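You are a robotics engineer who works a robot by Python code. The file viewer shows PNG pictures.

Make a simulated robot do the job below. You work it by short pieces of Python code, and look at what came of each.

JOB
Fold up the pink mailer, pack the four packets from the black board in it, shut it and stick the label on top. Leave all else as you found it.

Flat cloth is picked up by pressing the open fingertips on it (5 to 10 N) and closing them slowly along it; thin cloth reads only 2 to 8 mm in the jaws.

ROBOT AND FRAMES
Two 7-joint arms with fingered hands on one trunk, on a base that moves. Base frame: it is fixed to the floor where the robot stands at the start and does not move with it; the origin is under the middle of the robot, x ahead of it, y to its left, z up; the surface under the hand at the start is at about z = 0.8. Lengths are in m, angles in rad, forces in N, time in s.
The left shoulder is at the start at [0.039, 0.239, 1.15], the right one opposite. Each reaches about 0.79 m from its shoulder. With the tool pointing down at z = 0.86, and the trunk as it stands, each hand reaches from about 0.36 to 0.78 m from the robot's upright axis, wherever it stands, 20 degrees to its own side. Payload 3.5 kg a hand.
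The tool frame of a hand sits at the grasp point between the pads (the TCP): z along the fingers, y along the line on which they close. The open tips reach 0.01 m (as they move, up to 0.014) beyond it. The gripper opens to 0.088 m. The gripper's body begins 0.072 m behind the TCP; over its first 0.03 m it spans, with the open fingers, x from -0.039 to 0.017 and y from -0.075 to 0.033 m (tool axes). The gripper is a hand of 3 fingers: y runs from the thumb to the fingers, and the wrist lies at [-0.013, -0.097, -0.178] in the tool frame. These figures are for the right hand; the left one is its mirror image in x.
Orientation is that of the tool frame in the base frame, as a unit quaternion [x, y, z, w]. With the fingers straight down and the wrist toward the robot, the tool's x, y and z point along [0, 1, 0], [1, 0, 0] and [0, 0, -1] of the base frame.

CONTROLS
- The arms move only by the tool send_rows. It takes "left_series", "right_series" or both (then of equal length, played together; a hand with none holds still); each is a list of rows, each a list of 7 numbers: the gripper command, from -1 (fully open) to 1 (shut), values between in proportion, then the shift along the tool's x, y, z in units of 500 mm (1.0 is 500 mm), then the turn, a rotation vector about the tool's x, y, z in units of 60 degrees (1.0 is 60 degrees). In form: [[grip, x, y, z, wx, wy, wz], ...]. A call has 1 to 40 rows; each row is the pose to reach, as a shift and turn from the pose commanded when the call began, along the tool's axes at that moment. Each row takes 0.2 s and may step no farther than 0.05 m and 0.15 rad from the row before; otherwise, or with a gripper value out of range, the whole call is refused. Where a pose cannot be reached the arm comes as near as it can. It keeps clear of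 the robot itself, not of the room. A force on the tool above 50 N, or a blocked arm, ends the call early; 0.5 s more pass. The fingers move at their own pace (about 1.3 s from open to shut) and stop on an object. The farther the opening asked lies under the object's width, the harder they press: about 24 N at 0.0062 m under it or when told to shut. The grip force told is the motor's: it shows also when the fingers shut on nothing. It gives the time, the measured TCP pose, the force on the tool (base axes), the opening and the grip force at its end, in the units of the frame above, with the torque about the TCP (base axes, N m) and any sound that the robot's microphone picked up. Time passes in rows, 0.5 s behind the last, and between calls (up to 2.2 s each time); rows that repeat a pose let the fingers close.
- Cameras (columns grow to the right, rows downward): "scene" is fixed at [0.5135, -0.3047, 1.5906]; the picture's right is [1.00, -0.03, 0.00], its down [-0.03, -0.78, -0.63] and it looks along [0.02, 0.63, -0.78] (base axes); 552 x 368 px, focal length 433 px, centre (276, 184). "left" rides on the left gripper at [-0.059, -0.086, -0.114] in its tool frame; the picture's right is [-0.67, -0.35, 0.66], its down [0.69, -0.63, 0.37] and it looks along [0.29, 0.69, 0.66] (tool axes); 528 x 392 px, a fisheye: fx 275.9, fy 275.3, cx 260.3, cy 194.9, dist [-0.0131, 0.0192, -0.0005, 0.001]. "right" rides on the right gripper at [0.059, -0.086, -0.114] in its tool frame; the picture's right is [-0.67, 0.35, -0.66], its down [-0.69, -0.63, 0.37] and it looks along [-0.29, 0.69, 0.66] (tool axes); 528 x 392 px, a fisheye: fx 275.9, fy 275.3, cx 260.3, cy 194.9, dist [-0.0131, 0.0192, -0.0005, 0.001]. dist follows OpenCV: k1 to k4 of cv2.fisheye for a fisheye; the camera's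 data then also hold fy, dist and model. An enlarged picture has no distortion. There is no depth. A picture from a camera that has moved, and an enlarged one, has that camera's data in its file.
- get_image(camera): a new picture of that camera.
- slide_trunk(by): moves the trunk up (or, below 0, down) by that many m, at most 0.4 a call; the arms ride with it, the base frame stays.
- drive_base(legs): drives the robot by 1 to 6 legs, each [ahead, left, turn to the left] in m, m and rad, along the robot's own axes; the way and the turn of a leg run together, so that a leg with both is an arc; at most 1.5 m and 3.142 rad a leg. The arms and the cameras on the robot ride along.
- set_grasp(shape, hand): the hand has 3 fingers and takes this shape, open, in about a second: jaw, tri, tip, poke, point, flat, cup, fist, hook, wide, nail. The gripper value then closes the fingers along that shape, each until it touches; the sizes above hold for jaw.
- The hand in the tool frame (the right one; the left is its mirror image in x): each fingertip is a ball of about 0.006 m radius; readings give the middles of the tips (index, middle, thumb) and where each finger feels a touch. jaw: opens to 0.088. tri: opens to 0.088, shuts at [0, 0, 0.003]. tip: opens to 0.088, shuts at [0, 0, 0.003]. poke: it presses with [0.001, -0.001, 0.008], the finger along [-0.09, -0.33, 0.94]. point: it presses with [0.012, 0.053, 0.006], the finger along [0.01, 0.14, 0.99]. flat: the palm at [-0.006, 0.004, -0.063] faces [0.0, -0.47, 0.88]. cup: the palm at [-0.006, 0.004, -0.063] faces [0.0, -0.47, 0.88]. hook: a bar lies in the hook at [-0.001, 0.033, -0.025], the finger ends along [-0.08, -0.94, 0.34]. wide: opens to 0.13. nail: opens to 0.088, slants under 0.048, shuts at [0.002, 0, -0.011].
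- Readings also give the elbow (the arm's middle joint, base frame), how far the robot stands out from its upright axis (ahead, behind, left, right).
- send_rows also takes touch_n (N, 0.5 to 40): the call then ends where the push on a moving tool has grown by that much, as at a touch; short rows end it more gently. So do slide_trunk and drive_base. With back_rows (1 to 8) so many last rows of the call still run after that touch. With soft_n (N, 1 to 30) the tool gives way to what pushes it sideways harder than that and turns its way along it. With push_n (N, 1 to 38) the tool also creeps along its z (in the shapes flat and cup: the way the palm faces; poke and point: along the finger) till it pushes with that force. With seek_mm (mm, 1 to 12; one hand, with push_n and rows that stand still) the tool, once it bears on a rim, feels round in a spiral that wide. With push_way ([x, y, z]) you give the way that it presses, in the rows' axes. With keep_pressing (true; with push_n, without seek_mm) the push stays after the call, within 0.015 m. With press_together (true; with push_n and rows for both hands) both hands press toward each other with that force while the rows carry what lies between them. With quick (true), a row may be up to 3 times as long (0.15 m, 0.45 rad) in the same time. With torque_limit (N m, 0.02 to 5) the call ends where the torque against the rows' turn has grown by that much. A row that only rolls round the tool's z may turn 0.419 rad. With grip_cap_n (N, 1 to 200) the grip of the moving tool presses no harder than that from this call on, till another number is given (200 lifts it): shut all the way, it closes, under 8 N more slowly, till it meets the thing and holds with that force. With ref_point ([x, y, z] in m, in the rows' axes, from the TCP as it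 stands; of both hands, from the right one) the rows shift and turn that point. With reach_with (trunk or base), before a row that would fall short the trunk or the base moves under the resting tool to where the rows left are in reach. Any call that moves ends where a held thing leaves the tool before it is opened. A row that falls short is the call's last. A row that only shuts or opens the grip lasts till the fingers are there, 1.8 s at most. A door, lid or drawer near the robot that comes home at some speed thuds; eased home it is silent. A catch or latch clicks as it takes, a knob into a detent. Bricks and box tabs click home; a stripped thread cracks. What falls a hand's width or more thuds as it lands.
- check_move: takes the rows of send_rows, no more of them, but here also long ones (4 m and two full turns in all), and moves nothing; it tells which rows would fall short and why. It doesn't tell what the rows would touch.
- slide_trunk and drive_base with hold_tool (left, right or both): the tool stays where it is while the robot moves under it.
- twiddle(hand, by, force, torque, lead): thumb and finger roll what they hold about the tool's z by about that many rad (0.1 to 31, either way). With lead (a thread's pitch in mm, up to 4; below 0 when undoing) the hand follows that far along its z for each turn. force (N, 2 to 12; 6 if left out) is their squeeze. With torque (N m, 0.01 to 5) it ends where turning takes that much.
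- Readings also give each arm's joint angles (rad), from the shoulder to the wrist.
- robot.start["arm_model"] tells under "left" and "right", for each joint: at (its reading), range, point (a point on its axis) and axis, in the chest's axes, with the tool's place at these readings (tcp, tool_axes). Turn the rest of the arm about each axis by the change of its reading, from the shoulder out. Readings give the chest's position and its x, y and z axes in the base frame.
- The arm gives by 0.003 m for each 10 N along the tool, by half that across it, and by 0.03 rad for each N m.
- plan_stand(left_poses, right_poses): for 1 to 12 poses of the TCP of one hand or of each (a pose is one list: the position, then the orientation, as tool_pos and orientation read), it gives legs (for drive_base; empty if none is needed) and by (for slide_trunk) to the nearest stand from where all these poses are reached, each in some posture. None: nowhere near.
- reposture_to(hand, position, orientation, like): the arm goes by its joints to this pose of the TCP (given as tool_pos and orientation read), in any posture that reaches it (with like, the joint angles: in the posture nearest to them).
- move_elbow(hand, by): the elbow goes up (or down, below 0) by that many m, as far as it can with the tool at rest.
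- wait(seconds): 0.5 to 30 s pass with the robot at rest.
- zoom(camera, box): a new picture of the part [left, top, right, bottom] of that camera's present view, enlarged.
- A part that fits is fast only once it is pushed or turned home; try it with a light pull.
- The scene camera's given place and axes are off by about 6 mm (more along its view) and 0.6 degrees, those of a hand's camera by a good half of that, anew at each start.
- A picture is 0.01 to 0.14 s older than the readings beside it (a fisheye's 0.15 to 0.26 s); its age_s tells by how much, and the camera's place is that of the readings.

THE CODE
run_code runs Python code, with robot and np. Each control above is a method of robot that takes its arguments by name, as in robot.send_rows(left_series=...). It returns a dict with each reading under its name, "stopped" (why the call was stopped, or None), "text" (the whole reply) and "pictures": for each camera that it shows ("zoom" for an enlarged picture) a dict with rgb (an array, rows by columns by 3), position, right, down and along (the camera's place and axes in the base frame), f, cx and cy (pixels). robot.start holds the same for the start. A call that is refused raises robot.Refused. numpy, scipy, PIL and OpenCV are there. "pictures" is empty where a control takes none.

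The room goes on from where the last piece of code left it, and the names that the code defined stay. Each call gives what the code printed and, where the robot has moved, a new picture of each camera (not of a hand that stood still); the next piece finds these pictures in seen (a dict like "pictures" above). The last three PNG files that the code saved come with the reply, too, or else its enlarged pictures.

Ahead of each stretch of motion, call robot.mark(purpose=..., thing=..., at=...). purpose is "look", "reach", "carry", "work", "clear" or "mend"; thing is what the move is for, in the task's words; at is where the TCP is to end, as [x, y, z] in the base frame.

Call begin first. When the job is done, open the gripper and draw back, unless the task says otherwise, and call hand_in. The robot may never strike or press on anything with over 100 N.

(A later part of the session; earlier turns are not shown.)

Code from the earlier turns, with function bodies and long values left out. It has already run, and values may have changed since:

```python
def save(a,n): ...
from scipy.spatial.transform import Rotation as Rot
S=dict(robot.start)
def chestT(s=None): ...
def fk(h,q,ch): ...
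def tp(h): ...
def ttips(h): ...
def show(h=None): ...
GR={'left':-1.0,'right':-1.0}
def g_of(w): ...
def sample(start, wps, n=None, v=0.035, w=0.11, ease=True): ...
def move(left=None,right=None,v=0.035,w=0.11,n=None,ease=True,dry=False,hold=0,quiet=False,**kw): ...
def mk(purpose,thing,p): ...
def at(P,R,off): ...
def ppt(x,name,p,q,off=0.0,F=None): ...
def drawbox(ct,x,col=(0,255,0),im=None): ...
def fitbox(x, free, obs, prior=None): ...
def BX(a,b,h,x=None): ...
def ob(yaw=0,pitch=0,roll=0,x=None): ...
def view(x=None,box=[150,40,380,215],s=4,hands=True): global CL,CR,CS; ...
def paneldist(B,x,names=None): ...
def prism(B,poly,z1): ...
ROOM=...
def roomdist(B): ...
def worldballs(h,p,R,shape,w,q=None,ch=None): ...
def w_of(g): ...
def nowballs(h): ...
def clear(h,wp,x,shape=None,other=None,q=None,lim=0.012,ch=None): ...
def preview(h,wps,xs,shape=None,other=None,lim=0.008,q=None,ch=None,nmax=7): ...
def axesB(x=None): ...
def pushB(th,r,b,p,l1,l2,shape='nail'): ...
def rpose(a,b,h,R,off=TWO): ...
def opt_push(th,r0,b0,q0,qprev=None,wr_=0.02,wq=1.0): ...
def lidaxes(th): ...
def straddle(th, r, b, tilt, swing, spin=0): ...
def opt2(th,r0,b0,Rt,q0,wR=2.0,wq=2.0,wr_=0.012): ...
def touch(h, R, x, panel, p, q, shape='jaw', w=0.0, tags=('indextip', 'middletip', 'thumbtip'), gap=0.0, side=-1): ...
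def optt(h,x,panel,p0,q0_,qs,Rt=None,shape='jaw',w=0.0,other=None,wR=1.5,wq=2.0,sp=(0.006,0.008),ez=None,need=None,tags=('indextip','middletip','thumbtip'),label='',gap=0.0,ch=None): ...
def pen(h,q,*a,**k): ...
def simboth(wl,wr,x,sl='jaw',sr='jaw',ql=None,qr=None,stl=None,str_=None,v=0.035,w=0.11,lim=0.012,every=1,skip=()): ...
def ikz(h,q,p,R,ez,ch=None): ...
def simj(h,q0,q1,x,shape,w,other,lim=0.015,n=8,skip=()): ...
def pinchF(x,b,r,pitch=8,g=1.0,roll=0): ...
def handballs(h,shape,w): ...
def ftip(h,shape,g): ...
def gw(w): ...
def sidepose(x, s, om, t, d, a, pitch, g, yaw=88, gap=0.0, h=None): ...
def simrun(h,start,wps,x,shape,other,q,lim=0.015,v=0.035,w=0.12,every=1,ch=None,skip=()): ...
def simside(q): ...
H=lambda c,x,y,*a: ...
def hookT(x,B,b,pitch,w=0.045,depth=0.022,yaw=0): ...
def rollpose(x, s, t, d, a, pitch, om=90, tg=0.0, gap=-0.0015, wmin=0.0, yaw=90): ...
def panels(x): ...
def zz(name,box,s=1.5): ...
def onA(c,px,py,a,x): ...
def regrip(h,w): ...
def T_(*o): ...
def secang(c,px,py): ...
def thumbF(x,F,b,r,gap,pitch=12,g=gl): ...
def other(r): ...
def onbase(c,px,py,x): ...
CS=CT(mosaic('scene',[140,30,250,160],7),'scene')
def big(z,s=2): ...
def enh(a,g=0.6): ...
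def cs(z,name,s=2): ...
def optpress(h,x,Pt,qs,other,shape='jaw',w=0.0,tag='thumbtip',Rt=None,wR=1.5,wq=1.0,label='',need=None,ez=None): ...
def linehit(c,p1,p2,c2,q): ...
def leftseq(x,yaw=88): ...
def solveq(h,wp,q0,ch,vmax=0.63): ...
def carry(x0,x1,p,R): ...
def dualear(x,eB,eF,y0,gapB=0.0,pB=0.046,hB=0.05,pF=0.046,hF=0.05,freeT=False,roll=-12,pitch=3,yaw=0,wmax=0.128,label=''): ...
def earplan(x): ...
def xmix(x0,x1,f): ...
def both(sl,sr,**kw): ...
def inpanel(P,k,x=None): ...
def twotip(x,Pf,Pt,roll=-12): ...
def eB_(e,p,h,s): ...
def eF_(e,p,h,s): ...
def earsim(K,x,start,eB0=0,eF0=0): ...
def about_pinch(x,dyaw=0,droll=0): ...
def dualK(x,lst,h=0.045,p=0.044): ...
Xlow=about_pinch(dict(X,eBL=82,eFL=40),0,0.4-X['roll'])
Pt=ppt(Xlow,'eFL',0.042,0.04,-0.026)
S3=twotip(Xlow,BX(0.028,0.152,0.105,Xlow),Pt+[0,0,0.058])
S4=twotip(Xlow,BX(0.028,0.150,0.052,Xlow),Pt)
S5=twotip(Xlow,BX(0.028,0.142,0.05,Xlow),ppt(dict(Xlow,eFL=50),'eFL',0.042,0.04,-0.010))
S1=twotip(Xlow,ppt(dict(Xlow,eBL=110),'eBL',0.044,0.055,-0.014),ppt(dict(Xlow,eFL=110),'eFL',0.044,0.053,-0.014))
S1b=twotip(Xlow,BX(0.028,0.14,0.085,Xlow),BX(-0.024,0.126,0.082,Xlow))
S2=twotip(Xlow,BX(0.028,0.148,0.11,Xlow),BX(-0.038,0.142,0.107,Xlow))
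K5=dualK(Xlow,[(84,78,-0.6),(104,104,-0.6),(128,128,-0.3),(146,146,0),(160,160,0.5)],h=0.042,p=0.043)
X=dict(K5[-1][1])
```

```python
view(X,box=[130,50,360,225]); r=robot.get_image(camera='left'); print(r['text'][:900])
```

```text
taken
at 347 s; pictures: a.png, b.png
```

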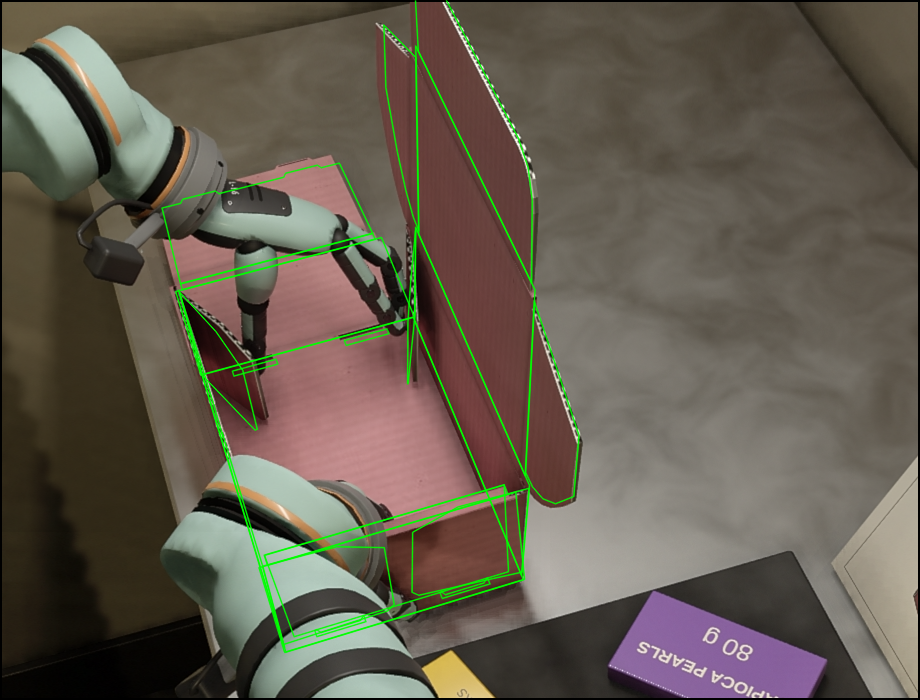

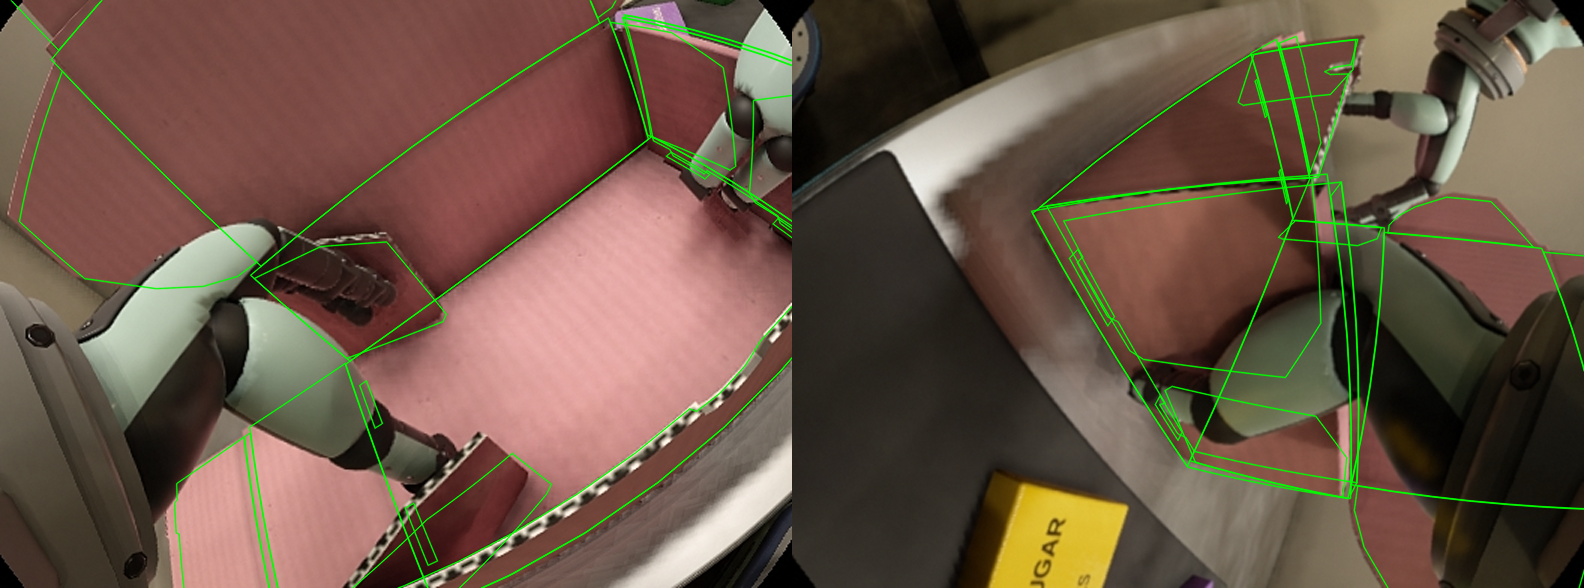

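```python
Xlow=dict(Xlow,eBL=85,eFL=80,B=84.5,lid=2.5,F=90); X5=about_pinch(Xlow,0,5.2); X3=about_pinch(Xlow,0,3)
def spose(x,om,t,d,a,yaw,pitch,w,roll=0,gap=0.0):
    xx=dict(x,oL=om,tL=t); R=ob(yaw,pitch,roll,x); P=ppt(xx,'iL',d,a,-0.009-gap)
    return (at(P,R,ftip('left','wide',gw(w))[0]),R,gw(w)),xx
Ls=[spose(X5,1,0,0.04,-0.088,-38,10,0.11,gap=0.016),spose(X5,1,0,0.04,-0.040,-40,10,0.11,gap=0.014),spose(X5,12,0,0.04,-0.036,-44,12,0.11),spose(X5,35,0,0.04,-0.03,-52,14,0.105),spose(X5,62,0,0.04,-0.024,-64,16,0.10),spose(X5,89,0,0.042,-0.018,-76,16,0.10),spose(X5,90,38,0.046,-0.014,-82,12,0.10)]
Ls+=[rollpose(x_,'L',t,d,-0.01,pt,yaw=86)[:2] for x_,t,d,pt in ((X3,75,0.05,6),(Xlow,110,0.055,0),(Xlow,150,0.06,-3),(Xlow,180,0.06,-3))]
q=np.array(S['left_joint angles']); oth=nowballs('right'); ch=chestT()
for wp,xx in Ls:
    q,e,o=clear('left',wp,xx,'wide',oth,q,0.02); print(xx['oL'],xx['tL'],np.round(wp[0],3),'w %.3f'%((1-wp[2])/2*0.13),round(e,4),np.round(q,1),np.round(fk('left',q,ch)[2][3],2),[k for k in o if not(k[1].endswith('tip') and k[2]=='iL')][:5])
```

```text
1 0 [0.357 0.522 0.803] w 0.110 0.0 [ 0.5  1.2 -0.9  1.6  2.2 -0.6 -1. ] [0.02 0.63 1.1 ] [(12, 'indextip', 'table'), (12, 'middletip', 'table'), (18, 'index', 'table'), (18, 'middle', 'table')]
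1 0 [0.407 0.523 0.806] w 0.110 0.0001 [ 0.6  1.1 -1.   1.4  2.2 -0.7 -1. ] [0.06 0.62 1.09] [(-8, 'middle', 'iL'), (-7, 'index', 'iL'), (13, 'thumbtip', 'table'), (15, 'thumb', 'table'), (16, 'indextip', 'table')]
12 0 [0.412 0.52  0.842] w 0.110 0.0 [ 0.6  1.1 -0.9  1.5  2.3 -0.8 -1. ] [0.06 0.62 1.1 ] [(-7, 'index', 'iL'), (-7, 'middle', 'iL')]
35 0 [0.424 0.503 0.887] w 0.105 0.0 [ 0.7  1.1 -0.9  1.5  2.4 -1.  -1. ] [0.08 0.62 1.12] [(-7, 'index', 'iL'), (-6, 'middle', 'iL'), (20, 'palm', 'iL')]
62 0 [0.439 0.462 0.926] w 0.100 0.0001 [ 0.8  1.1 -0.9  1.5  2.5 -1.2 -1. ] [0.11 0.62 1.12] [(-2, 'index', 'iL'), (4, 'middle', 'iL')]
89 0 [0.454 0.409 0.941] w 0.100 0.0001 [ 1.   0.9 -1.   1.4  2.5 -1.3 -1. ] [0.15 0.6  1.12] [(3, 'index', 'iL'), (6, 'middle', 'iL')]
90 38 [0.463 0.377 0.941] w 0.100 0.0 [ 1.   0.9 -1.   1.4  2.5 -1.4 -0.9] [0.18 0.58 1.13] [(7, 'index', 'iL'), (8, 'middle', 'iL')]
90 75 [0.472 0.332 0.922] w 0.048 0.0001 [ 1.1  0.7 -1.1  1.4  2.4 -1.3 -0.9] [0.22 0.56 1.13] [(6, 'index', 'iL'), (6, 'middle', 'iL'), (8, 'thumbtip', 'sL'), (11, 'thumbtip', 'oL'), (19, 'thumb', 'iL')]
90 110 [0.474 0.333 0.883] w 0.057 0.0 [ 1.1  0.7 -1.2  1.3  2.2 -1.3 -0.8] [0.22 0.54 1.12] [(-1, 'thumbtip', 'eFL'), (-1, 'thumbtip', 'oL'), (1, 'thumb', 'oL'), (1, 'thumb', 'sL'), (2, 'thumbtip', 'sL')]
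90 150 [0.476 0.341 0.847] w 0.040 0.0 [ 1.1  0.6 -1.2  1.3  2.2 -1.3 -0.9] [0.23 0.53 1.11] [(-8, 'thumb', 'eFL'), (-6, 'thumbtip', 'eFL'), (-5, 'thumb', 'oL'), (-3, 'thumb', 'sL'), (0, 'thumbtip', 'oL')]
90 180 [0.477 0.356 0.833] w 0.010 0.0 [ 1.1  0.6 -1.2  1.2  2.2 -1.3 -1. ] [0.22 0.53 1.1 ] [(-6, 'thumbtip', 'eFL'), (-4, 'thumb', 'eFL'), (0, 'thumbtip', 'oL'), (1, 'palm', 'sL'), (2, 'middle', 'iL')]
at 347 s; pictures: none, as the robot has not moved
```

```python
def leftplan(X5,X3,X0,a=-0.025):
    Ls=[spose(X5,1,0,0.100,a-0.012,-48,4,0.125,gap=0.014),spose(X5,1,0,0.062,a,-50,4,0.125,gap=0.014),spose(X5,14,0,0.064,a,-52,8,0.12,gap=0.002),spose(X5,36,0,0.060,a,-57,12,0.115),spose(X5,62,0,0.055,a+0.004,-66,14,0.11),spose(X5,89,0,0.052,a+0.008,-76,14,0.105),spose(X5,90,38,0.053,a+0.012,-82,10,0.09)]
    Ls+=[rollpose(x_,'L',t,d,-0.01,pt,yaw=87,tg=tg)[:2] for x_,t,d,pt,tg in ((X3,75,0.054,4,0.008),(X0,110,0.056,0,0.004),(X0,150,0.06,-3,0.004),(X0,180,0.06,-3,0))]
    return Ls
Ls=leftplan(X5,X3,Xlow)
p,R=tp('left'); At,Bt=panels(dict(Xlow,roll=0,pitch=0))['base'][1:3]
E0=(p-0.008*At,R,GR['left']); E1=K5[1][0]; E1=(E1[0]+[0,0,0.006]+0.002*Bt,E1[1],E1[2]); E2=(BX(0,0.16,0.09,Xlow),ob(-12,4,-8),gw(0.06)); E3=(Ls[0][0][0]+[0.01,-0.03,0.085],ob(-40,4,-2),gw(0.11))
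q=np.array(S['left_joint angles'])
q=simrun('left',tp('left')+(GR['left'],),[E0,E1,E2,E3,Ls[0][0]],X5,'wide',oth,q,lim=0.02,v=0.03,skip=('eFL','eBL'))
for wp,xx in Ls:
    q,e,o=clear('left',wp,xx,'wide',oth,q,0.02); print(xx['oL'],xx['tL'],np.round(wp[0],3),'w %.3f'%((1-wp[2])/2*0.13),round(e,4),np.round(q,1),np.round(fk('left',q,ch)[2][3],2),[k for k in o if not(k[1].endswith('tip') and k[2]=='iL')][:5])
```

```text
0.0002 [ 0.6  0.6 -0.8  1.8  0.8 -1.2  1.1] [0.13 0.52 1.  ] [(15, 'thumbtip', 'F'), (16, 'thumb', 'F'), (16, 'thumbtip', 'base'), (18, 'middletip', 'base')]
0.0 [ 0.6  0.6 -0.8  1.8  0.8 -1.1  1.1] [0.12 0.53 1.01] [(18, 'thumbtip', 'base'), (19, 'thumbtip', 'oL'), (20, 'middletip', 'oL')]
0.0 [ 0.7  0.7 -0.8  1.8  0.9 -1.1  0.9] [0.13 0.56 1.03] []
0.0 [ 0.7  0.8 -0.8  1.7  1.1 -1.   0.7] [0.13 0.57 1.06] []
0.0 [ 0.7  0.9 -0.8  1.7  1.3 -1.   0.5] [0.12 0.59 1.07] []
0.0 [ 0.7  1.  -0.8  1.7  1.4 -0.9  0.3] [0.11 0.6  1.09] []
0.0 [ 0.7  1.  -0.8  1.7  1.6 -0.9  0.1] [0.09 0.61 1.1 ] []
0.0 [ 0.7  1.1 -0.8  1.6  1.8 -0.9 -0.1] [0.08 0.62 1.1 ] []
0.0 [ 0.7  1.1 -0.7  1.6  1.9 -1.  -0.3] [0.07 0.62 1.11] []
0.0 [ 0.7  1.1 -0.7  1.5  2.1 -1.1 -0.5] [0.07 0.62 1.11] []
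0.0 [ 0.6  1.1 -0.7  1.4  2.1 -1.1 -0.7] [0.07 0.62 1.1 ] [(10, 'wrist', 'lwall')]
0.0 [ 0.6  1.  -0.6  1.3  2.2 -1.2 -0.8] [0.07 0.61 1.09] [(-2, 'wrist', 'lwall'), (13, 'indextip', 'iL'), (17, 'arm', 'lwall'), (19, 'middletip', 'iL')]
0.0 [ 0.6  1.  -0.6  1.2  2.2 -1.2 -0.9] [0.08 0.6  1.07] [(-13, 'wrist', 'lwall'), (9, 'arm', 'lwall'), (10, 'indextip', 'iL'), (13, 'index', 'iL')]
0.0 [ 0.6  0.9 -0.6  1.1  2.2 -1.2 -1. ] [0.09 0.6  1.07] [(-19, 'wrist', 'lwall'), (5, 'arm', 'lwall'), (18, 'thumbtip', 'table'), (19, 'index', 'iL')]
1 0 [0.41  0.595 0.814] w 0.125 0.0 [ 0.6  0.9 -0.6  1.1  2.2 -1.2 -1. ] [0.09 0.6  1.07] [(-19, 'wrist', 'lwall'), (5, 'arm', 'lwall'), (18, 'index', 'iL'), (18, 'thumbtip', 'table')]
1 0 [0.423 0.559 0.81 ] w 0.125 0.0 [ 0.6  0.9 -0.7  1.2  2.1 -1.2 -1. ] [0.09 0.59 1.06] [(-8, 'index', 'iL'), (-1, 'middle', 'iL'), (9, 'thumbtip', 'table'), (15, 'wrist', 'lwall'), (19, 'indextip', 'table')]
14 0 [0.425 0.553 0.853] w 0.120 0.0 [ 0.6  1.  -0.6  1.3  2.2 -1.3 -0.9] [0.09 0.6  1.08] [(-7, 'index', 'iL'), (-3, 'middle', 'iL'), (10, 'wrist', 'lwall')]
36 0 [0.43  0.524 0.9  ] w 0.115 0.0 [ 0.7  1.  -0.6  1.4  2.3 -1.3 -0.9] [0.09 0.61 1.09] [(-7, 'index', 'iL'), (0, 'middle', 'iL')]
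62 0 [0.441 0.473 0.937] w 0.110 0.0001 [ 0.8  1.  -0.6  1.4  2.4 -1.4 -0.8] [0.11 0.61 1.1 ] [(-1, 'index', 'iL'), (5, 'middle', 'iL')]
89 0 [0.454 0.411 0.951] w 0.105 0.0001 [ 0.9  0.9 -0.7  1.4  2.4 -1.5 -0.8] [0.15 0.59 1.1 ] [(3, 'index', 'iL'), (7, 'middle', 'iL')]
90 38 [0.464 0.368 0.952] w 0.090 0.0 [ 1.   0.8 -0.8  1.4  2.3 -1.5 -0.7] [0.18 0.57 1.1 ] [(7, 'index', 'iL'), (8, 'middle', 'iL')]
90 75 [0.473 0.334 0.924] w 0.060 0.0 [ 1.   0.7 -0.9  1.4  2.2 -1.5 -0.7] [0.21 0.54 1.1 ] [(6, 'middle', 'iL'), (7, 'index', 'iL'), (15, 'thumbtip', 'sL'), (16, 'thumbtip', 'oL')]
90 110 [0.474 0.334 0.883] w 0.062 0.0 [ 1.   0.6 -0.9  1.3  2.1 -1.5 -0.8] [0.21 0.53 1.08] [(1, 'thumbtip', 'eFL'), (3, 'thumbtip', 'oL'), (4, 'thumb', 'oL'), (4, 'thumb', 'sL'), (5, 'thumbtip', 'sL')]
90 150 [0.476 0.343 0.847] w 0.044 0.0 [ 1.   0.6 -1.   1.2  2.  -1.5 -0.8] [0.22 0.52 1.07] [(-5, 'thumb', 'eFL'), (-3, 'thumbtip', 'eFL'), (-2, 'thumb', 'oL'), (-1, 'thumb', 'sL'), (4, 'middle', 'iL')]
90 180 [0.478 0.356 0.833] w 0.010 0.0 [ 1.   0.5 -0.9  1.2  2.  -1.5 -0.9] [0.21 0.52 1.07] [(-6, 'thumbtip', 'eFL'), (-4, 'thumb', 'eFL'), (0, 'thumbtip', 'oL'), (1, 'palm', 'sL'), (2, 'middle', 'iL')]
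at 347 s; pictures: none, as the robot has not moved
```

```python
def cpose(x,om,t,d,a,yaw,pitch,w,roll=0,gap=0.0):
    # like spose, but backs the hand off along the panel normal till no finger ball is inside the panel
    wp,xx=spose(x,om,t,d,a,yaw,pitch,w,roll,0); n=panels(xx)['iL'][3]; p=wp[0]-0.05*n
    for i in range(200):
        B,T=worldballs('left',p,wp[1],'wide',w_of(wp[2])); D=paneldist(B,xx,['iL','oL','sL']); m=min(v.min() for v in D.values())
        if m<=gap+0.0003: break
        p=p+n*min(m-gap,0.003)
    return (p,wp[1],wp[2]),xx
def leftplan(X5,X3,X0):
    Ls=[spose(X5,1,0,0.042,-0.092,-28,18,0.125,gap=0.016),cpose(X5,1,0,0.046,-0.046,-30,18,0.125,gap=0.003),cpose(X5,16,0,0.047,-0.044,-36,18,0.122),cpose(X5,38,0,0.048,-0.038,-50,18,0.118),cpose(X5,62,0,0.05,-0.028,-64,16,0.11),cpose(X5,89,0,0.052,-0.018,-76,14,0.105),cpose(X5,90,38,0.053,-0.013,-82,10,0.09)]
    Ls+=[rollpose(x_,'L',t,d,-0.01,pt,yaw=87,tg=tg)[:2] for x_,t,d,pt,tg in ((X3,75,0.054,4,0.008),(X0,110,0.056,0,0.004),(X0,150,0.06,-3,0.004),(X0,180,0.06,-3,0))]
    return Ls
Ls=leftplan(X5,X3,Xlow)
E2=(BX(-0.005,0.16,0.10,Xlow),ob(-8,6,-8),gw(0.06)); E3=(Ls[0][0][0]+[0.005,-0.012,0.095],ob(-24,14,-2),gw(0.115))
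q=np.array(S['left_joint angles'])
q=simrun('left',tp('left')+(GR['left'],),[E0,E1,E2,E3,Ls[0][0]],X5,'wide',oth,q,lim=0.02,v=0.03,skip=())
for wp,xx in Ls:
    q,e,o=clear('left',wp,xx,'wide',oth,q,0.025); tip=wp[0]+wp[1]@ftip('left','wide',wp[2])[0]
    print(xx['oL'],xx['tL'],np.round(wp[0],3),inpanel([tip],'iL',xx),round(e,4),np.round(q,1),np.round(fk('left',q,ch)[2][3],2),[k for k in o if not(k[2]=='iL')][:4])
```

```text
0.0002 [ 0.6  0.6 -0.8  1.8  0.8 -1.2  1.1] [0.13 0.52 1.  ] [(-6, 'middle', 'eBL'), (8, 'palm', 'eBL'), (9, 'thumb', 'eFL'), (12, 'index', 'eBL')]
0.0 [ 0.6  0.6 -0.8  1.8  0.8 -1.1  1.1] [0.12 0.53 1.01] [(-10, 'thumb', 'eFL'), (-8, 'index', 'eBL'), (-4, 'middletip', 'eBL'), (-1, 'indextip', 'eBL')]
0.0 [ 0.6  0.7 -0.8  1.8  0.9 -1.1  1. ] [0.12 0.55 1.03] [(6, 'thumbtip', 'eFL'), (7, 'indextip', 'eBL'), (8, 'index', 'eBL'), (9, 'thumb', 'eFL')]
0.0 [ 0.7  0.8 -0.8  1.8  1.1 -1.1  0.8] [0.12 0.57 1.05] []
0.0 [ 0.7  0.9 -0.8  1.8  1.1 -1.   0.7] [0.1  0.59 1.06] []
0.0 [ 0.6  1.  -0.7  1.9  1.1 -0.9  0.6] [0.07 0.6  1.07] []
0.0 [ 0.5  1.1 -0.7  1.9  1.2 -0.8  0.5] [0.05 0.61 1.08] []
0.0001 [ 0.4  1.2 -0.7  2.   1.2 -0.7  0.3] [0.02 0.62 1.1 ] []
0.0001 [ 0.4  1.2 -0.7  2.   1.3 -0.6  0.1] [-0.    0.63  1.12] []
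0.0 [ 0.3  1.3 -0.7  2.   1.5 -0.4 -0.1] [-0.02  0.64  1.14] []
0.0 [ 0.3  1.3 -0.7  1.9  1.7 -0.4 -0.4] [-0.03  0.63  1.13] []
0.0001 [ 0.2  1.2 -0.7  1.8  1.9 -0.4 -0.7] [-0.03  0.62  1.1 ] [(19, 'middletip', 'iL')]
0.0 [ 0.2  1.1 -0.6  1.7  2.  -0.4 -0.9] [-0.03  0.61  1.07] [(20, 'middletip', 'iL')]
0.0 [ 0.2  1.1 -0.6  1.6  2.  -0.5 -1. ] [-0.04  0.6   1.05] [(12, 'indextip', 'table'), (12, 'middletip', 'table'), (16, 'index', 'table'), (16, 'middle', 'table')]
1 0 [0.345 0.517 0.788] [[ 0.042 -0.092 -0.025]] 0.0 [ 0.2  1.1 -0.6  1.6  2.  -0.5 -1. ] [-0.04  0.6   1.05] [(12, 'indextip', 'table'), (12, 'middletip', 'table'), (16, 'index', 'table'), (16, 'middle', 'table')]
1 0 [0.392 0.523 0.784] [[ 0.046  -0.046  -0.0312]] 0.0001 [ 0.3  1.  -0.6  1.5  2.1 -0.6 -1. ] [0.01 0.59 1.04] [(8, 'indextip', 'table'), (8, 'middletip', 'table'), (12, 'index', 'table'), (12, 'middle', 'table')]
16 0 [0.397 0.525 0.828] [[ 0.047  -0.044  -0.0227]] 0.0001 [ 0.4  1.  -0.6  1.5  2.2 -0.7 -1. ] [0.02 0.61 1.06] []
38 0 [0.412 0.511 0.884] [[ 0.048  -0.038  -0.0149]] 0.0002 [ 0.5  1.1 -0.6  1.5  2.3 -1.  -1. ] [0.05 0.62 1.08] []
62 0 [0.433 0.472 0.929] [[ 0.05   -0.028  -0.0117]] 0.0002 [ 0.7  1.  -0.7  1.5  2.4 -1.3 -0.9] [0.1  0.61 1.1 ] []
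89 0 [0.453 0.412 0.951] [[ 0.052  -0.018  -0.0105]] 0.0001 [ 0.9  0.9 -0.8  1.4  2.4 -1.4 -0.8] [0.15 0.59 1.11] []
90 38 [0.464 0.368 0.952] [[ 0.053  -0.013  -0.0095]] 0.0 [ 1.   0.8 -0.9  1.4  2.4 -1.5 -0.8] [0.19 0.58 1.12] []
90 75 [0.473 0.334 0.924] [[ 0.054  -0.01   -0.0075]] 0.0 [ 1.1  0.7 -1.   1.4  2.3 -1.5 -0.8] [0.21 0.55 1.11] [(15, 'thumbtip', 'sL'), (16, 'thumbtip', 'oL'), (24, 'thumb', 'sL'), (24, 'thumbtip', 'eFL')]
90 110 [0.474 0.334 0.883] [[ 0.056  -0.01   -0.0075]] 0.0 [ 1.   0.6 -1.   1.3  2.2 -1.4 -0.8] [0.22 0.54 1.1 ] [(1, 'thumbtip', 'eFL'), (3, 'thumbtip', 'oL'), (4, 'thumb', 'oL'), (4, 'thumb', 'sL')]
90 150 [0.476 0.343 0.847] [[ 0.06   -0.01   -0.0075]] 0.0 [ 1.   0.6 -1.   1.2  2.1 -1.4 -0.9] [0.22 0.53 1.08] [(-5, 'thumb', 'eFL'), (-3, 'thumbtip', 'eFL'), (-2, 'thumb', 'oL'), (-1, 'thumb', 'sL')]
90 180 [0.478 0.356 0.833] [[ 0.06   -0.01   -0.0075]] 0.0 [ 1.   0.6 -1.   1.2  2.1 -1.4 -0.9] [0.22 0.52 1.08] [(-6, 'thumbtip', 'eFL'), (-4, 'thumb', 'eFL'), (0, 'thumbtip', 'oL'), (1, 'palm', 'sL')]
at 347 s; pictures: none, as the robot has not moved
```

```python
def leftplan(X5,X3,X0):
    Ls=[spose(X5,1,0,0.042,-0.090,-33,10,0.125,gap=0.016),cpose(X5,1,0,0.046,-0.049,-34,10,0.125,gap=0.002),cpose(X5,16,0,0.047,-0.047,-39,12,0.122),cpose(X5,38,0,0.048,-0.038,-51,15,0.118),cpose(X5,62,0,0.05,-0.028,-64,15,0.11),cpose(X5,89,0,0.052,-0.018,-76,14,0.105),cpose(X5,90,38,0.053,-0.013,-82,10,0.09)]
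    Ls+=[rollpose(x_,'L',t,d,-0.01,pt,yaw=87,tg=tg)[:2] for x_,t,d,pt,tg in ((X3,75,0.054,4,0.008),(X0,110,0.056,0,0.004),(X0,150,0.06,-3,0.004),(X0,180,0.06,-3,0))]
    return Ls
Ls=leftplan(X5,X3,Xlow)
E2=(BX(-0.005,0.16,0.10,Xlow),ob(-14,3,-8),gw(0.06)); E3=(Ls[0][0][0]+[0.008,-0.012,0.085],ob(-33,4,-1),gw(0.115))
pR,RR=tp('right'); Rt=Rot.from_rotvec(np.radians(5.3)*At).as_matrix()@RR; tilt=(pR+[0,0,0.0005],Rt,1.0)
qr,e,o=clear('right',(tilt[0],Rt,gw(0.012)),X5,'wide',None,np.array(S['right_joint angles']),0.035); print(e,np.round(qr,2),np.round(fk('right',qr,ch)[2][3],2),[k for k in o if k[2] in ROOM])
q=np.array(S['left_joint angles'])
q=simrun('left',tp('left')+(GR['left'],),[E0,E1,E2,E3,Ls[0][0]],X5,'wide',oth,q,lim=0.02,v=0.03,skip=('eFL','eBL'))
for wp,xx in Ls[:4]:
    q,e,o=clear('left',wp,xx,'wide',oth,q,0.025); tip=wp[0]+wp[1]@ftip('left','wide',wp[2])[0]
    print(xx['oL'],xx['tL'],np.round(wp[0],3),inpanel([tip],'iL',xx),round(e,4),np.round(q,1),np.round(fk('left',q,ch)[2][3],2),[k for k in o if not(k[2]=='iL')][:4])
```

```text
8.554304965151798e-06 [ 0.74  0.92 -1.28  2.    0.43 -0.84  0.52] [ 0.4  -0.24  1.07] [(11, 'indextip', 'table'), (12, 'thumbtip', 'table'), (14, 'thumbtip', 'board'), (16, 'thumb', 'board'), (17, 'middletip', 'table'), (18, 'index', 'table'), (22, 'thumb', 'table'), (25, 'middle', 'table'), (28, 'thumb', 'yel'), (31, 'thumbtip', 'yel')]
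0.0002 [ 0.6  0.6 -0.8  1.8  0.8 -1.2  1.1] [0.13 0.52 1.  ] [(15, 'thumbtip', 'F'), (16, 'thumb', 'F'), (16, 'thumbtip', 'base'), (18, 'middletip', 'base')]
0.0 [ 0.6  0.6 -0.8  1.8  0.8 -1.1  1.1] [0.12 0.53 1.01] [(18, 'thumbtip', 'base'), (19, 'thumbtip', 'oL'), (20, 'middletip', 'oL')]
0.0 [ 0.7  0.7 -0.8  1.8  1.  -1.1  0.9] [0.13 0.56 1.03] []
0.0 [ 0.7  0.8 -0.8  1.8  1.1 -1.1  0.8] [0.13 0.57 1.06] []
0.0 [ 0.8  0.9 -0.8  1.8  1.3 -1.   0.6] [0.13 0.59 1.08] []
0.0 [ 0.7  1.  -0.8  1.8  1.4 -1.   0.5] [0.1  0.6  1.08] []
0.0 [ 0.6  1.  -0.8  1.8  1.4 -0.9  0.3] [0.08 0.61 1.09] []
0.0 [ 0.6  1.1 -0.8  1.9  1.5 -0.9  0.2] [0.05 0.62 1.1 ] []
0.0 [ 0.5  1.2 -0.7  1.9  1.6 -0.8  0. ] [0.03 0.63 1.11] []
0.0 [ 0.5  1.2 -0.7  1.9  1.7 -0.8 -0.2] [0.01 0.63 1.12] []
0.0 [ 0.4  1.3 -0.7  1.9  1.8 -0.8 -0.3] [-0.    0.63  1.12] []
0.0001 [ 0.3  1.2 -0.7  1.8  1.8 -0.7 -0.5] [-0.01  0.62  1.1 ] [(15, 'middletip', 'iL')]
0.0001 [ 0.3  1.1 -0.6  1.7  1.8 -0.7 -0.7] [-0.01  0.61  1.08] [(18, 'middletip', 'iL'), (19, 'middle', 'iL')]
0.0 [ 0.2  1.1 -0.6  1.7  1.9 -0.7 -0.8] [-0.02  0.61  1.07] [(12, 'indextip', 'table'), (12, 'middletip', 'table'), (17, 'index', 'table'), (17, 'middle', 'table')]
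1 0 [0.346 0.524 0.797] [[ 0.042 -0.09  -0.025]] 0.0 [ 0.2  1.1 -0.6  1.7  1.9 -0.7 -0.8] [-0.02  0.61  1.07] [(12, 'indextip', 'table'), (12, 'middletip', 'table'), (17, 'index', 'table'), (17, 'middle', 'table')]
1 0 [0.388 0.529 0.787] [[ 0.046  -0.049  -0.0365]] 0.0001 [ 0.4  1.  -0.7  1.5  1.9 -0.8 -0.8] [0.02 0.6  1.05] [(3, 'indextip', 'table'), (3, 'middletip', 'table'), (8, 'index', 'table'), (8, 'middle', 'table')]
16 0 [0.394 0.53  0.833] [[ 0.047  -0.047  -0.0244]] 0.0 [ 0.4  1.  -0.6  1.5  2.1 -0.9 -0.8] [0.03 0.61 1.07] []
38 0 [0.412 0.513 0.886] [[ 0.048  -0.038  -0.0161]] 0.0001 [ 0.5  1.  -0.6  1.5  2.3 -1.1 -0.9] [0.05 0.61 1.08] []
at 347 s; pictures: none, as the robot has not moved
```

```python
sl=sample(tp('left')+(GR['left'],),[E0],2)+sample(E0,[E1,E2,E3,Ls[0][0]],v=0.024)
n=len(sl); st=tp('right')+(1.0,); sr=[st]*7+sample(st,[tilt],6); sr+=[sr[-1]]*(n-len(sr))
mk('reach','left side wall of the pink mailer',Ls[0][0][0])
r=both(sl,sr)
X=dict(X5); view(X,box=[130,50,360,225])
```

```text
left p [0.3448 0.5204 0.7986] y [ 0.818 -0.548  0.175] z [ 0.144 -0.1   -0.985] F [ 0.4 -0.3  0.1] w 0.1261 gf 0.1 elb [-0.021  0.607  1.062] q [ 0.24  1.08 -0.61  1.68  1.84 -0.68 -0.73]
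right p [0.4889 0.1381 0.8218] y [0.024 0.999 0.027] z [ 0.474  0.012 -0.88 ] F [0.4 1.5 1.7] w 0.0084 gf 23.7 elb [ 0.402 -0.235  1.07 ] q [ 0.75  0.92 -1.28  2.01  0.44 -0.85  0.52]
t 352.4 stopped None chest z 1.2141
[] [None, [0.005, 0.0733, -0.004], None] [[0.0051, 0.0034, 0.0028], [-0.0089, 0.0052, 0.0016], [0.0052, -0.0048, 0.0016]]
at 352 s; pictures: scene, right, left, a.png, b.png
```

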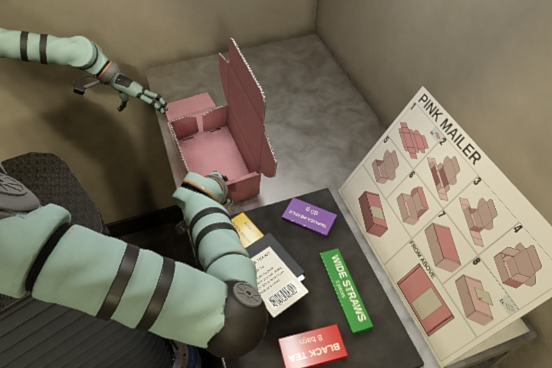

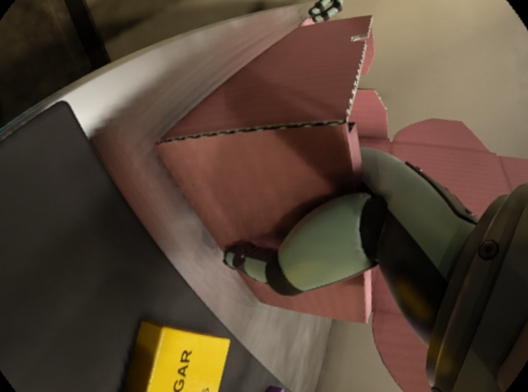

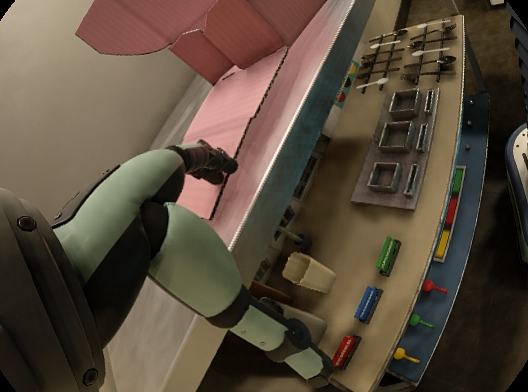

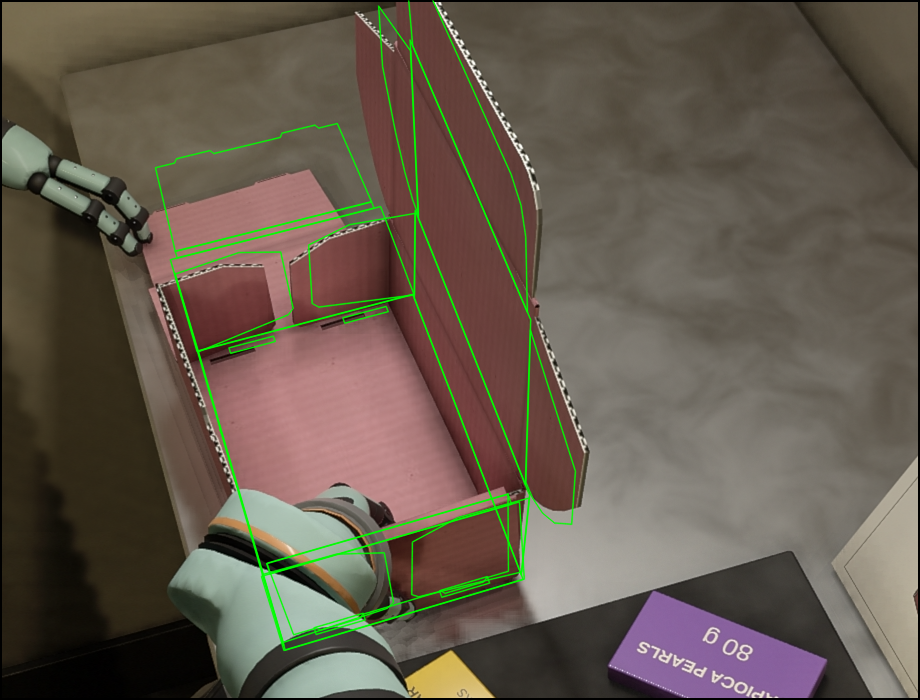

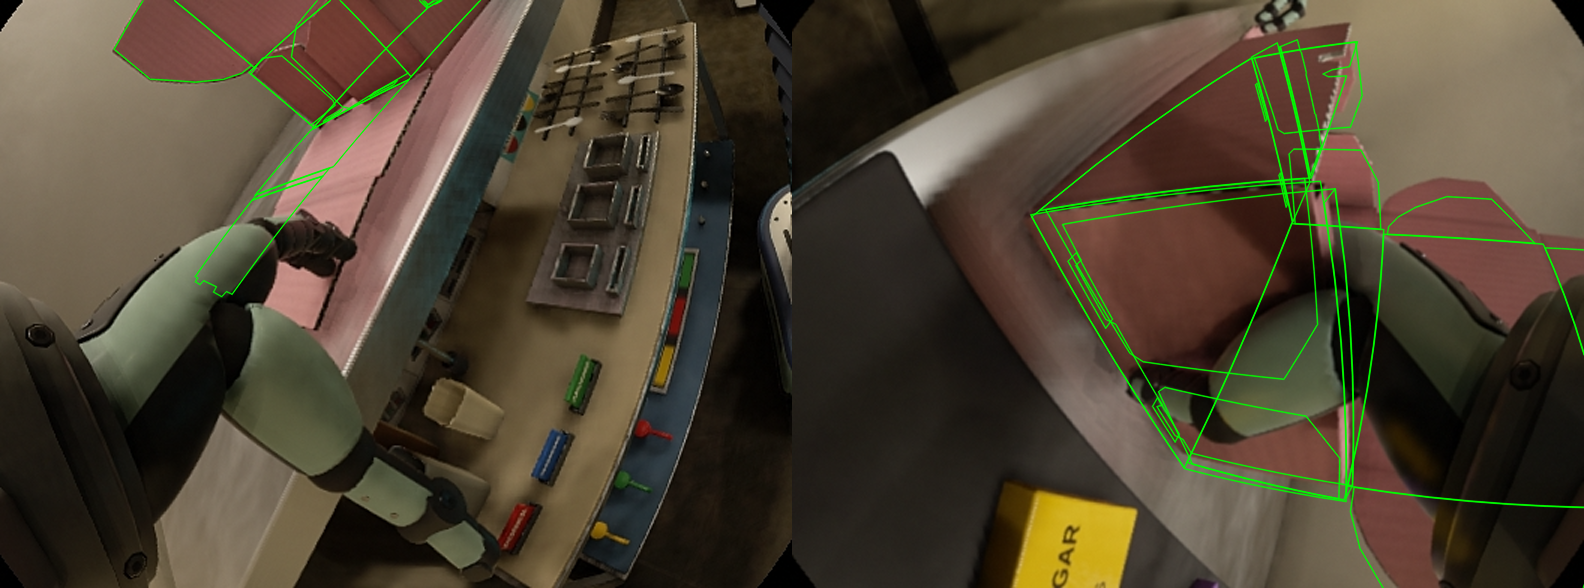

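```python
p,R=tp('left'); mk('mend','left side wall of the pink mailer',p+[-0.02,0,0.002])
r=move(left=[(p+[-0.020,0,0.003],R,GR['left'])],n=3)
show('right'); view(X,box=[130,50,360,225])
```

```text
3 rows
left p [0.3252 0.5225 0.7986] y [ 0.818 -0.548  0.174] z [ 0.144 -0.098 -0.985] F [-0.2 -0.2 -0.4] w 0.1244 gf 0.1 elb [-0.038  0.609  1.075] q [ 0.17  1.13 -0.58  1.74  1.85 -0.65 -0.75]
t 353.3 stopped None chest z 1.2141
   ['right_touch: [[0.0049, 0.0039, 0.0018], [-0.0094, 0.0046, 0.0027], [0.0049, -0.0047, 0.0021]]', "left joints allow a turn about the tool's z of: [3.84, -0.175]"]
right p [0.4888 0.1378 0.8219] y [0.022 0.999 0.028] z [ 0.476  0.014 -0.879] F [-0.3  0.5  1.5] w 0.0085 gf 23.7 elb [ 0.407 -0.237  1.072] q [ 0.74  0.92 -1.28  2.01  0.43 -0.84  0.52]
t 353.3 stopped None chest z 1.2141
at 353 s; pictures: scene, left, a.png, b.png
```

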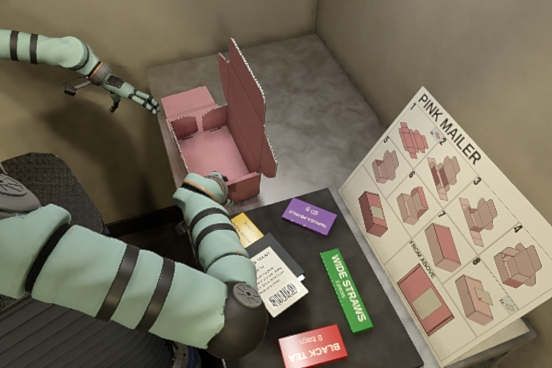

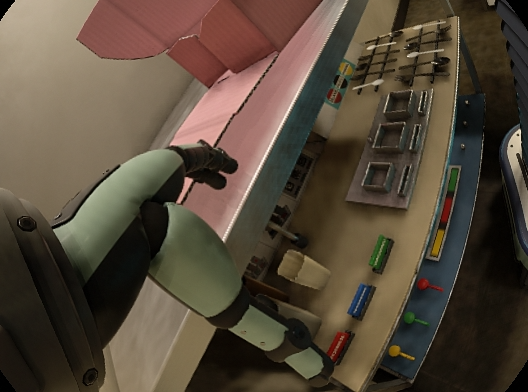

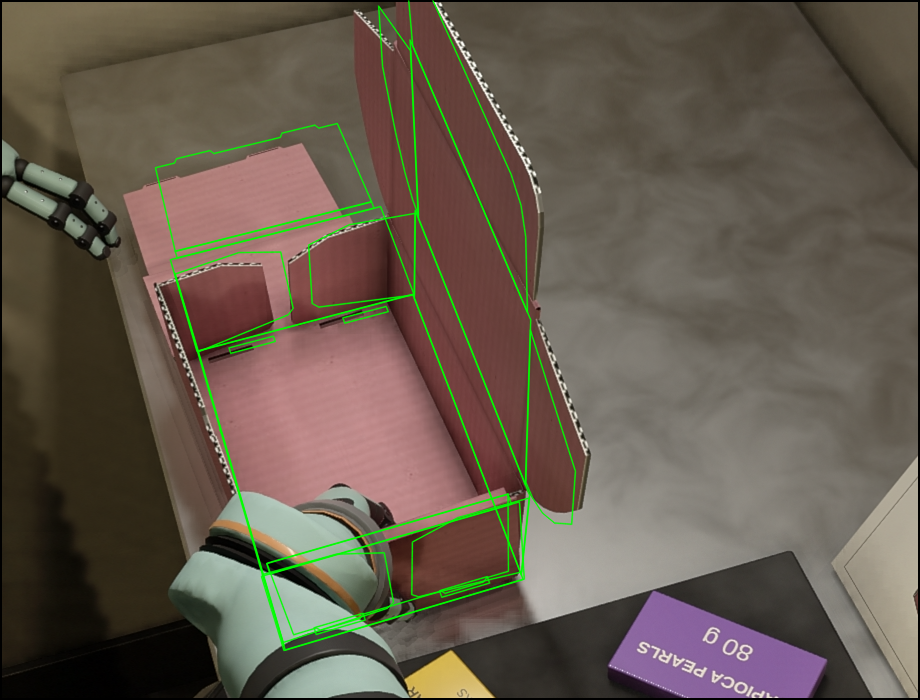

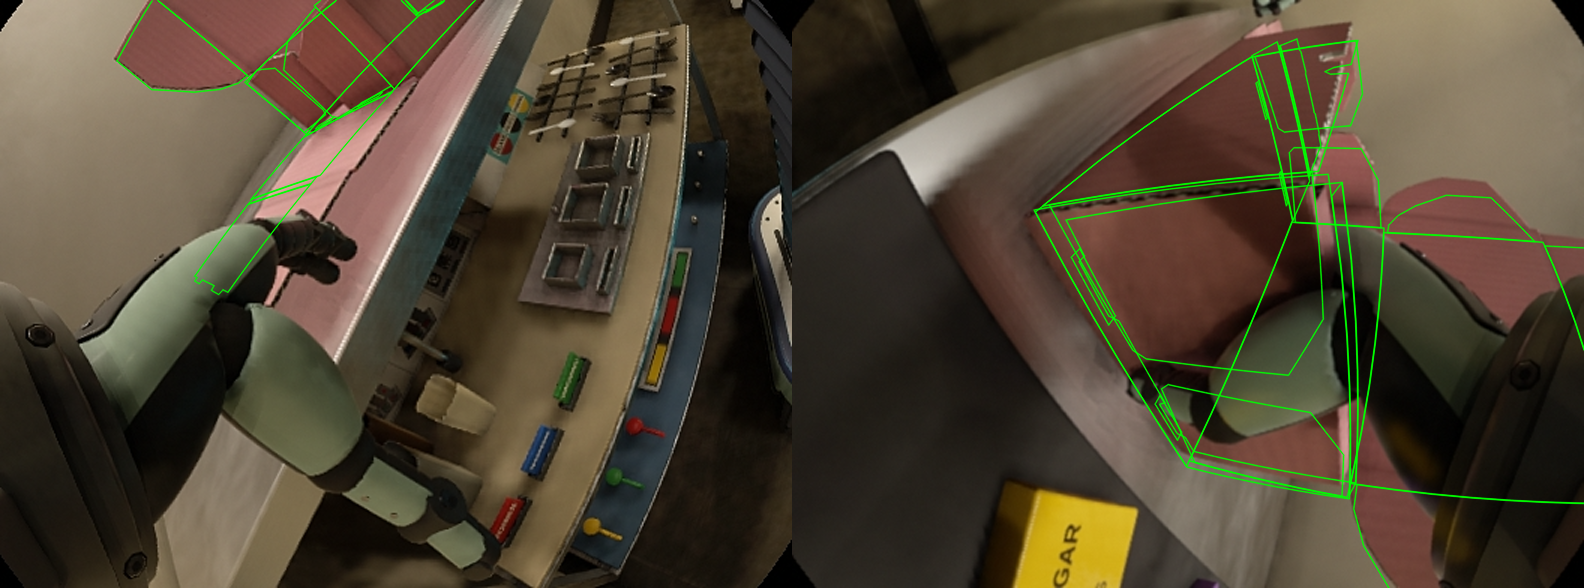

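```python
obs=[(CS,209,359,'base',-0.051,0.107),(CS,253,346,'base',-0.0225,0.107),(CS,320,325,'base',0.0225,0.107),
(CR,1035-792,213,'oR',0.0,-0.0698,-0.003),(CS,521,578,'oR',0,0.0698,-0.003),
(CS,124,195,'iL',0.0765,-0.063),(CS,302,144,'iL',0.0765,0.063),(CS,143,277,'oL',0.0787,-0.0698),(CL,338,201,'oL',0.0787,-0.0698),(CL,418,76,'oL',0.0,-0.0698),(CS,289,262,'eBL',0.065,0.059),(CS,262,265,'eFL',0.065,0.059),(CL,116,59,'dL',0.069,0.103),(CS,355,11,'dL',0.069,0.103),(CS,157,286,'F',0.0763,0.11),(CR,1351-792,23,'F',0.0763,0.11)]
X=fitbox(X,['u','v','z','yaw','roll','pitch','oL','F','B','lid','eBL','eFL'],obs,{'F':(90,2),'B':(85,2),'oL':(0,3),'lid':(3,2)})
save(drawbox(CS,X),'a.png'); save(np.hstack([drawbox(CL,X),drawbox(CR,X)]),'b.png')
print(inpanel(ttips('left'),'iL'),ppt(X,'iL',0.045,-0.065,-0.003),ttips('left'))
```

```text
{'u': 0.4821, 'v': 0.2492, 'z': 0.8157, 'yaw': 2.9, 'F': 90.8, 'pitch': -1.6, 'roll': 6.4, 'B': 84.6, 'lid': 1.0, 'eBR': 90, 'eFR': 92, 'oR': 90, 'tR': 180, 'tuck': 2, 't1R': 76, 'oL': -4.2, 'eBL': 92.8, 'eFL': 84.1} res mm [ 0.6  0.6  0.3  6.9  0.9  0.2  0.3  1.1 14.1  8.7  0.4  0.2  1.7  1.   1.6  0.5]
[[ 0.0405 -0.0937 -0.0109]
 [ 0.0515 -0.0836 -0.0116]
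 [ 0.1246 -0.1998 -0.0342]] [0.4045 0.4879 0.8285] [[0.3763 0.4823 0.8196]
 [0.3858 0.4938 0.8196]
 [0.2667 0.5618 0.7966]]
at 353 s; pictures: a.png, b.png
```

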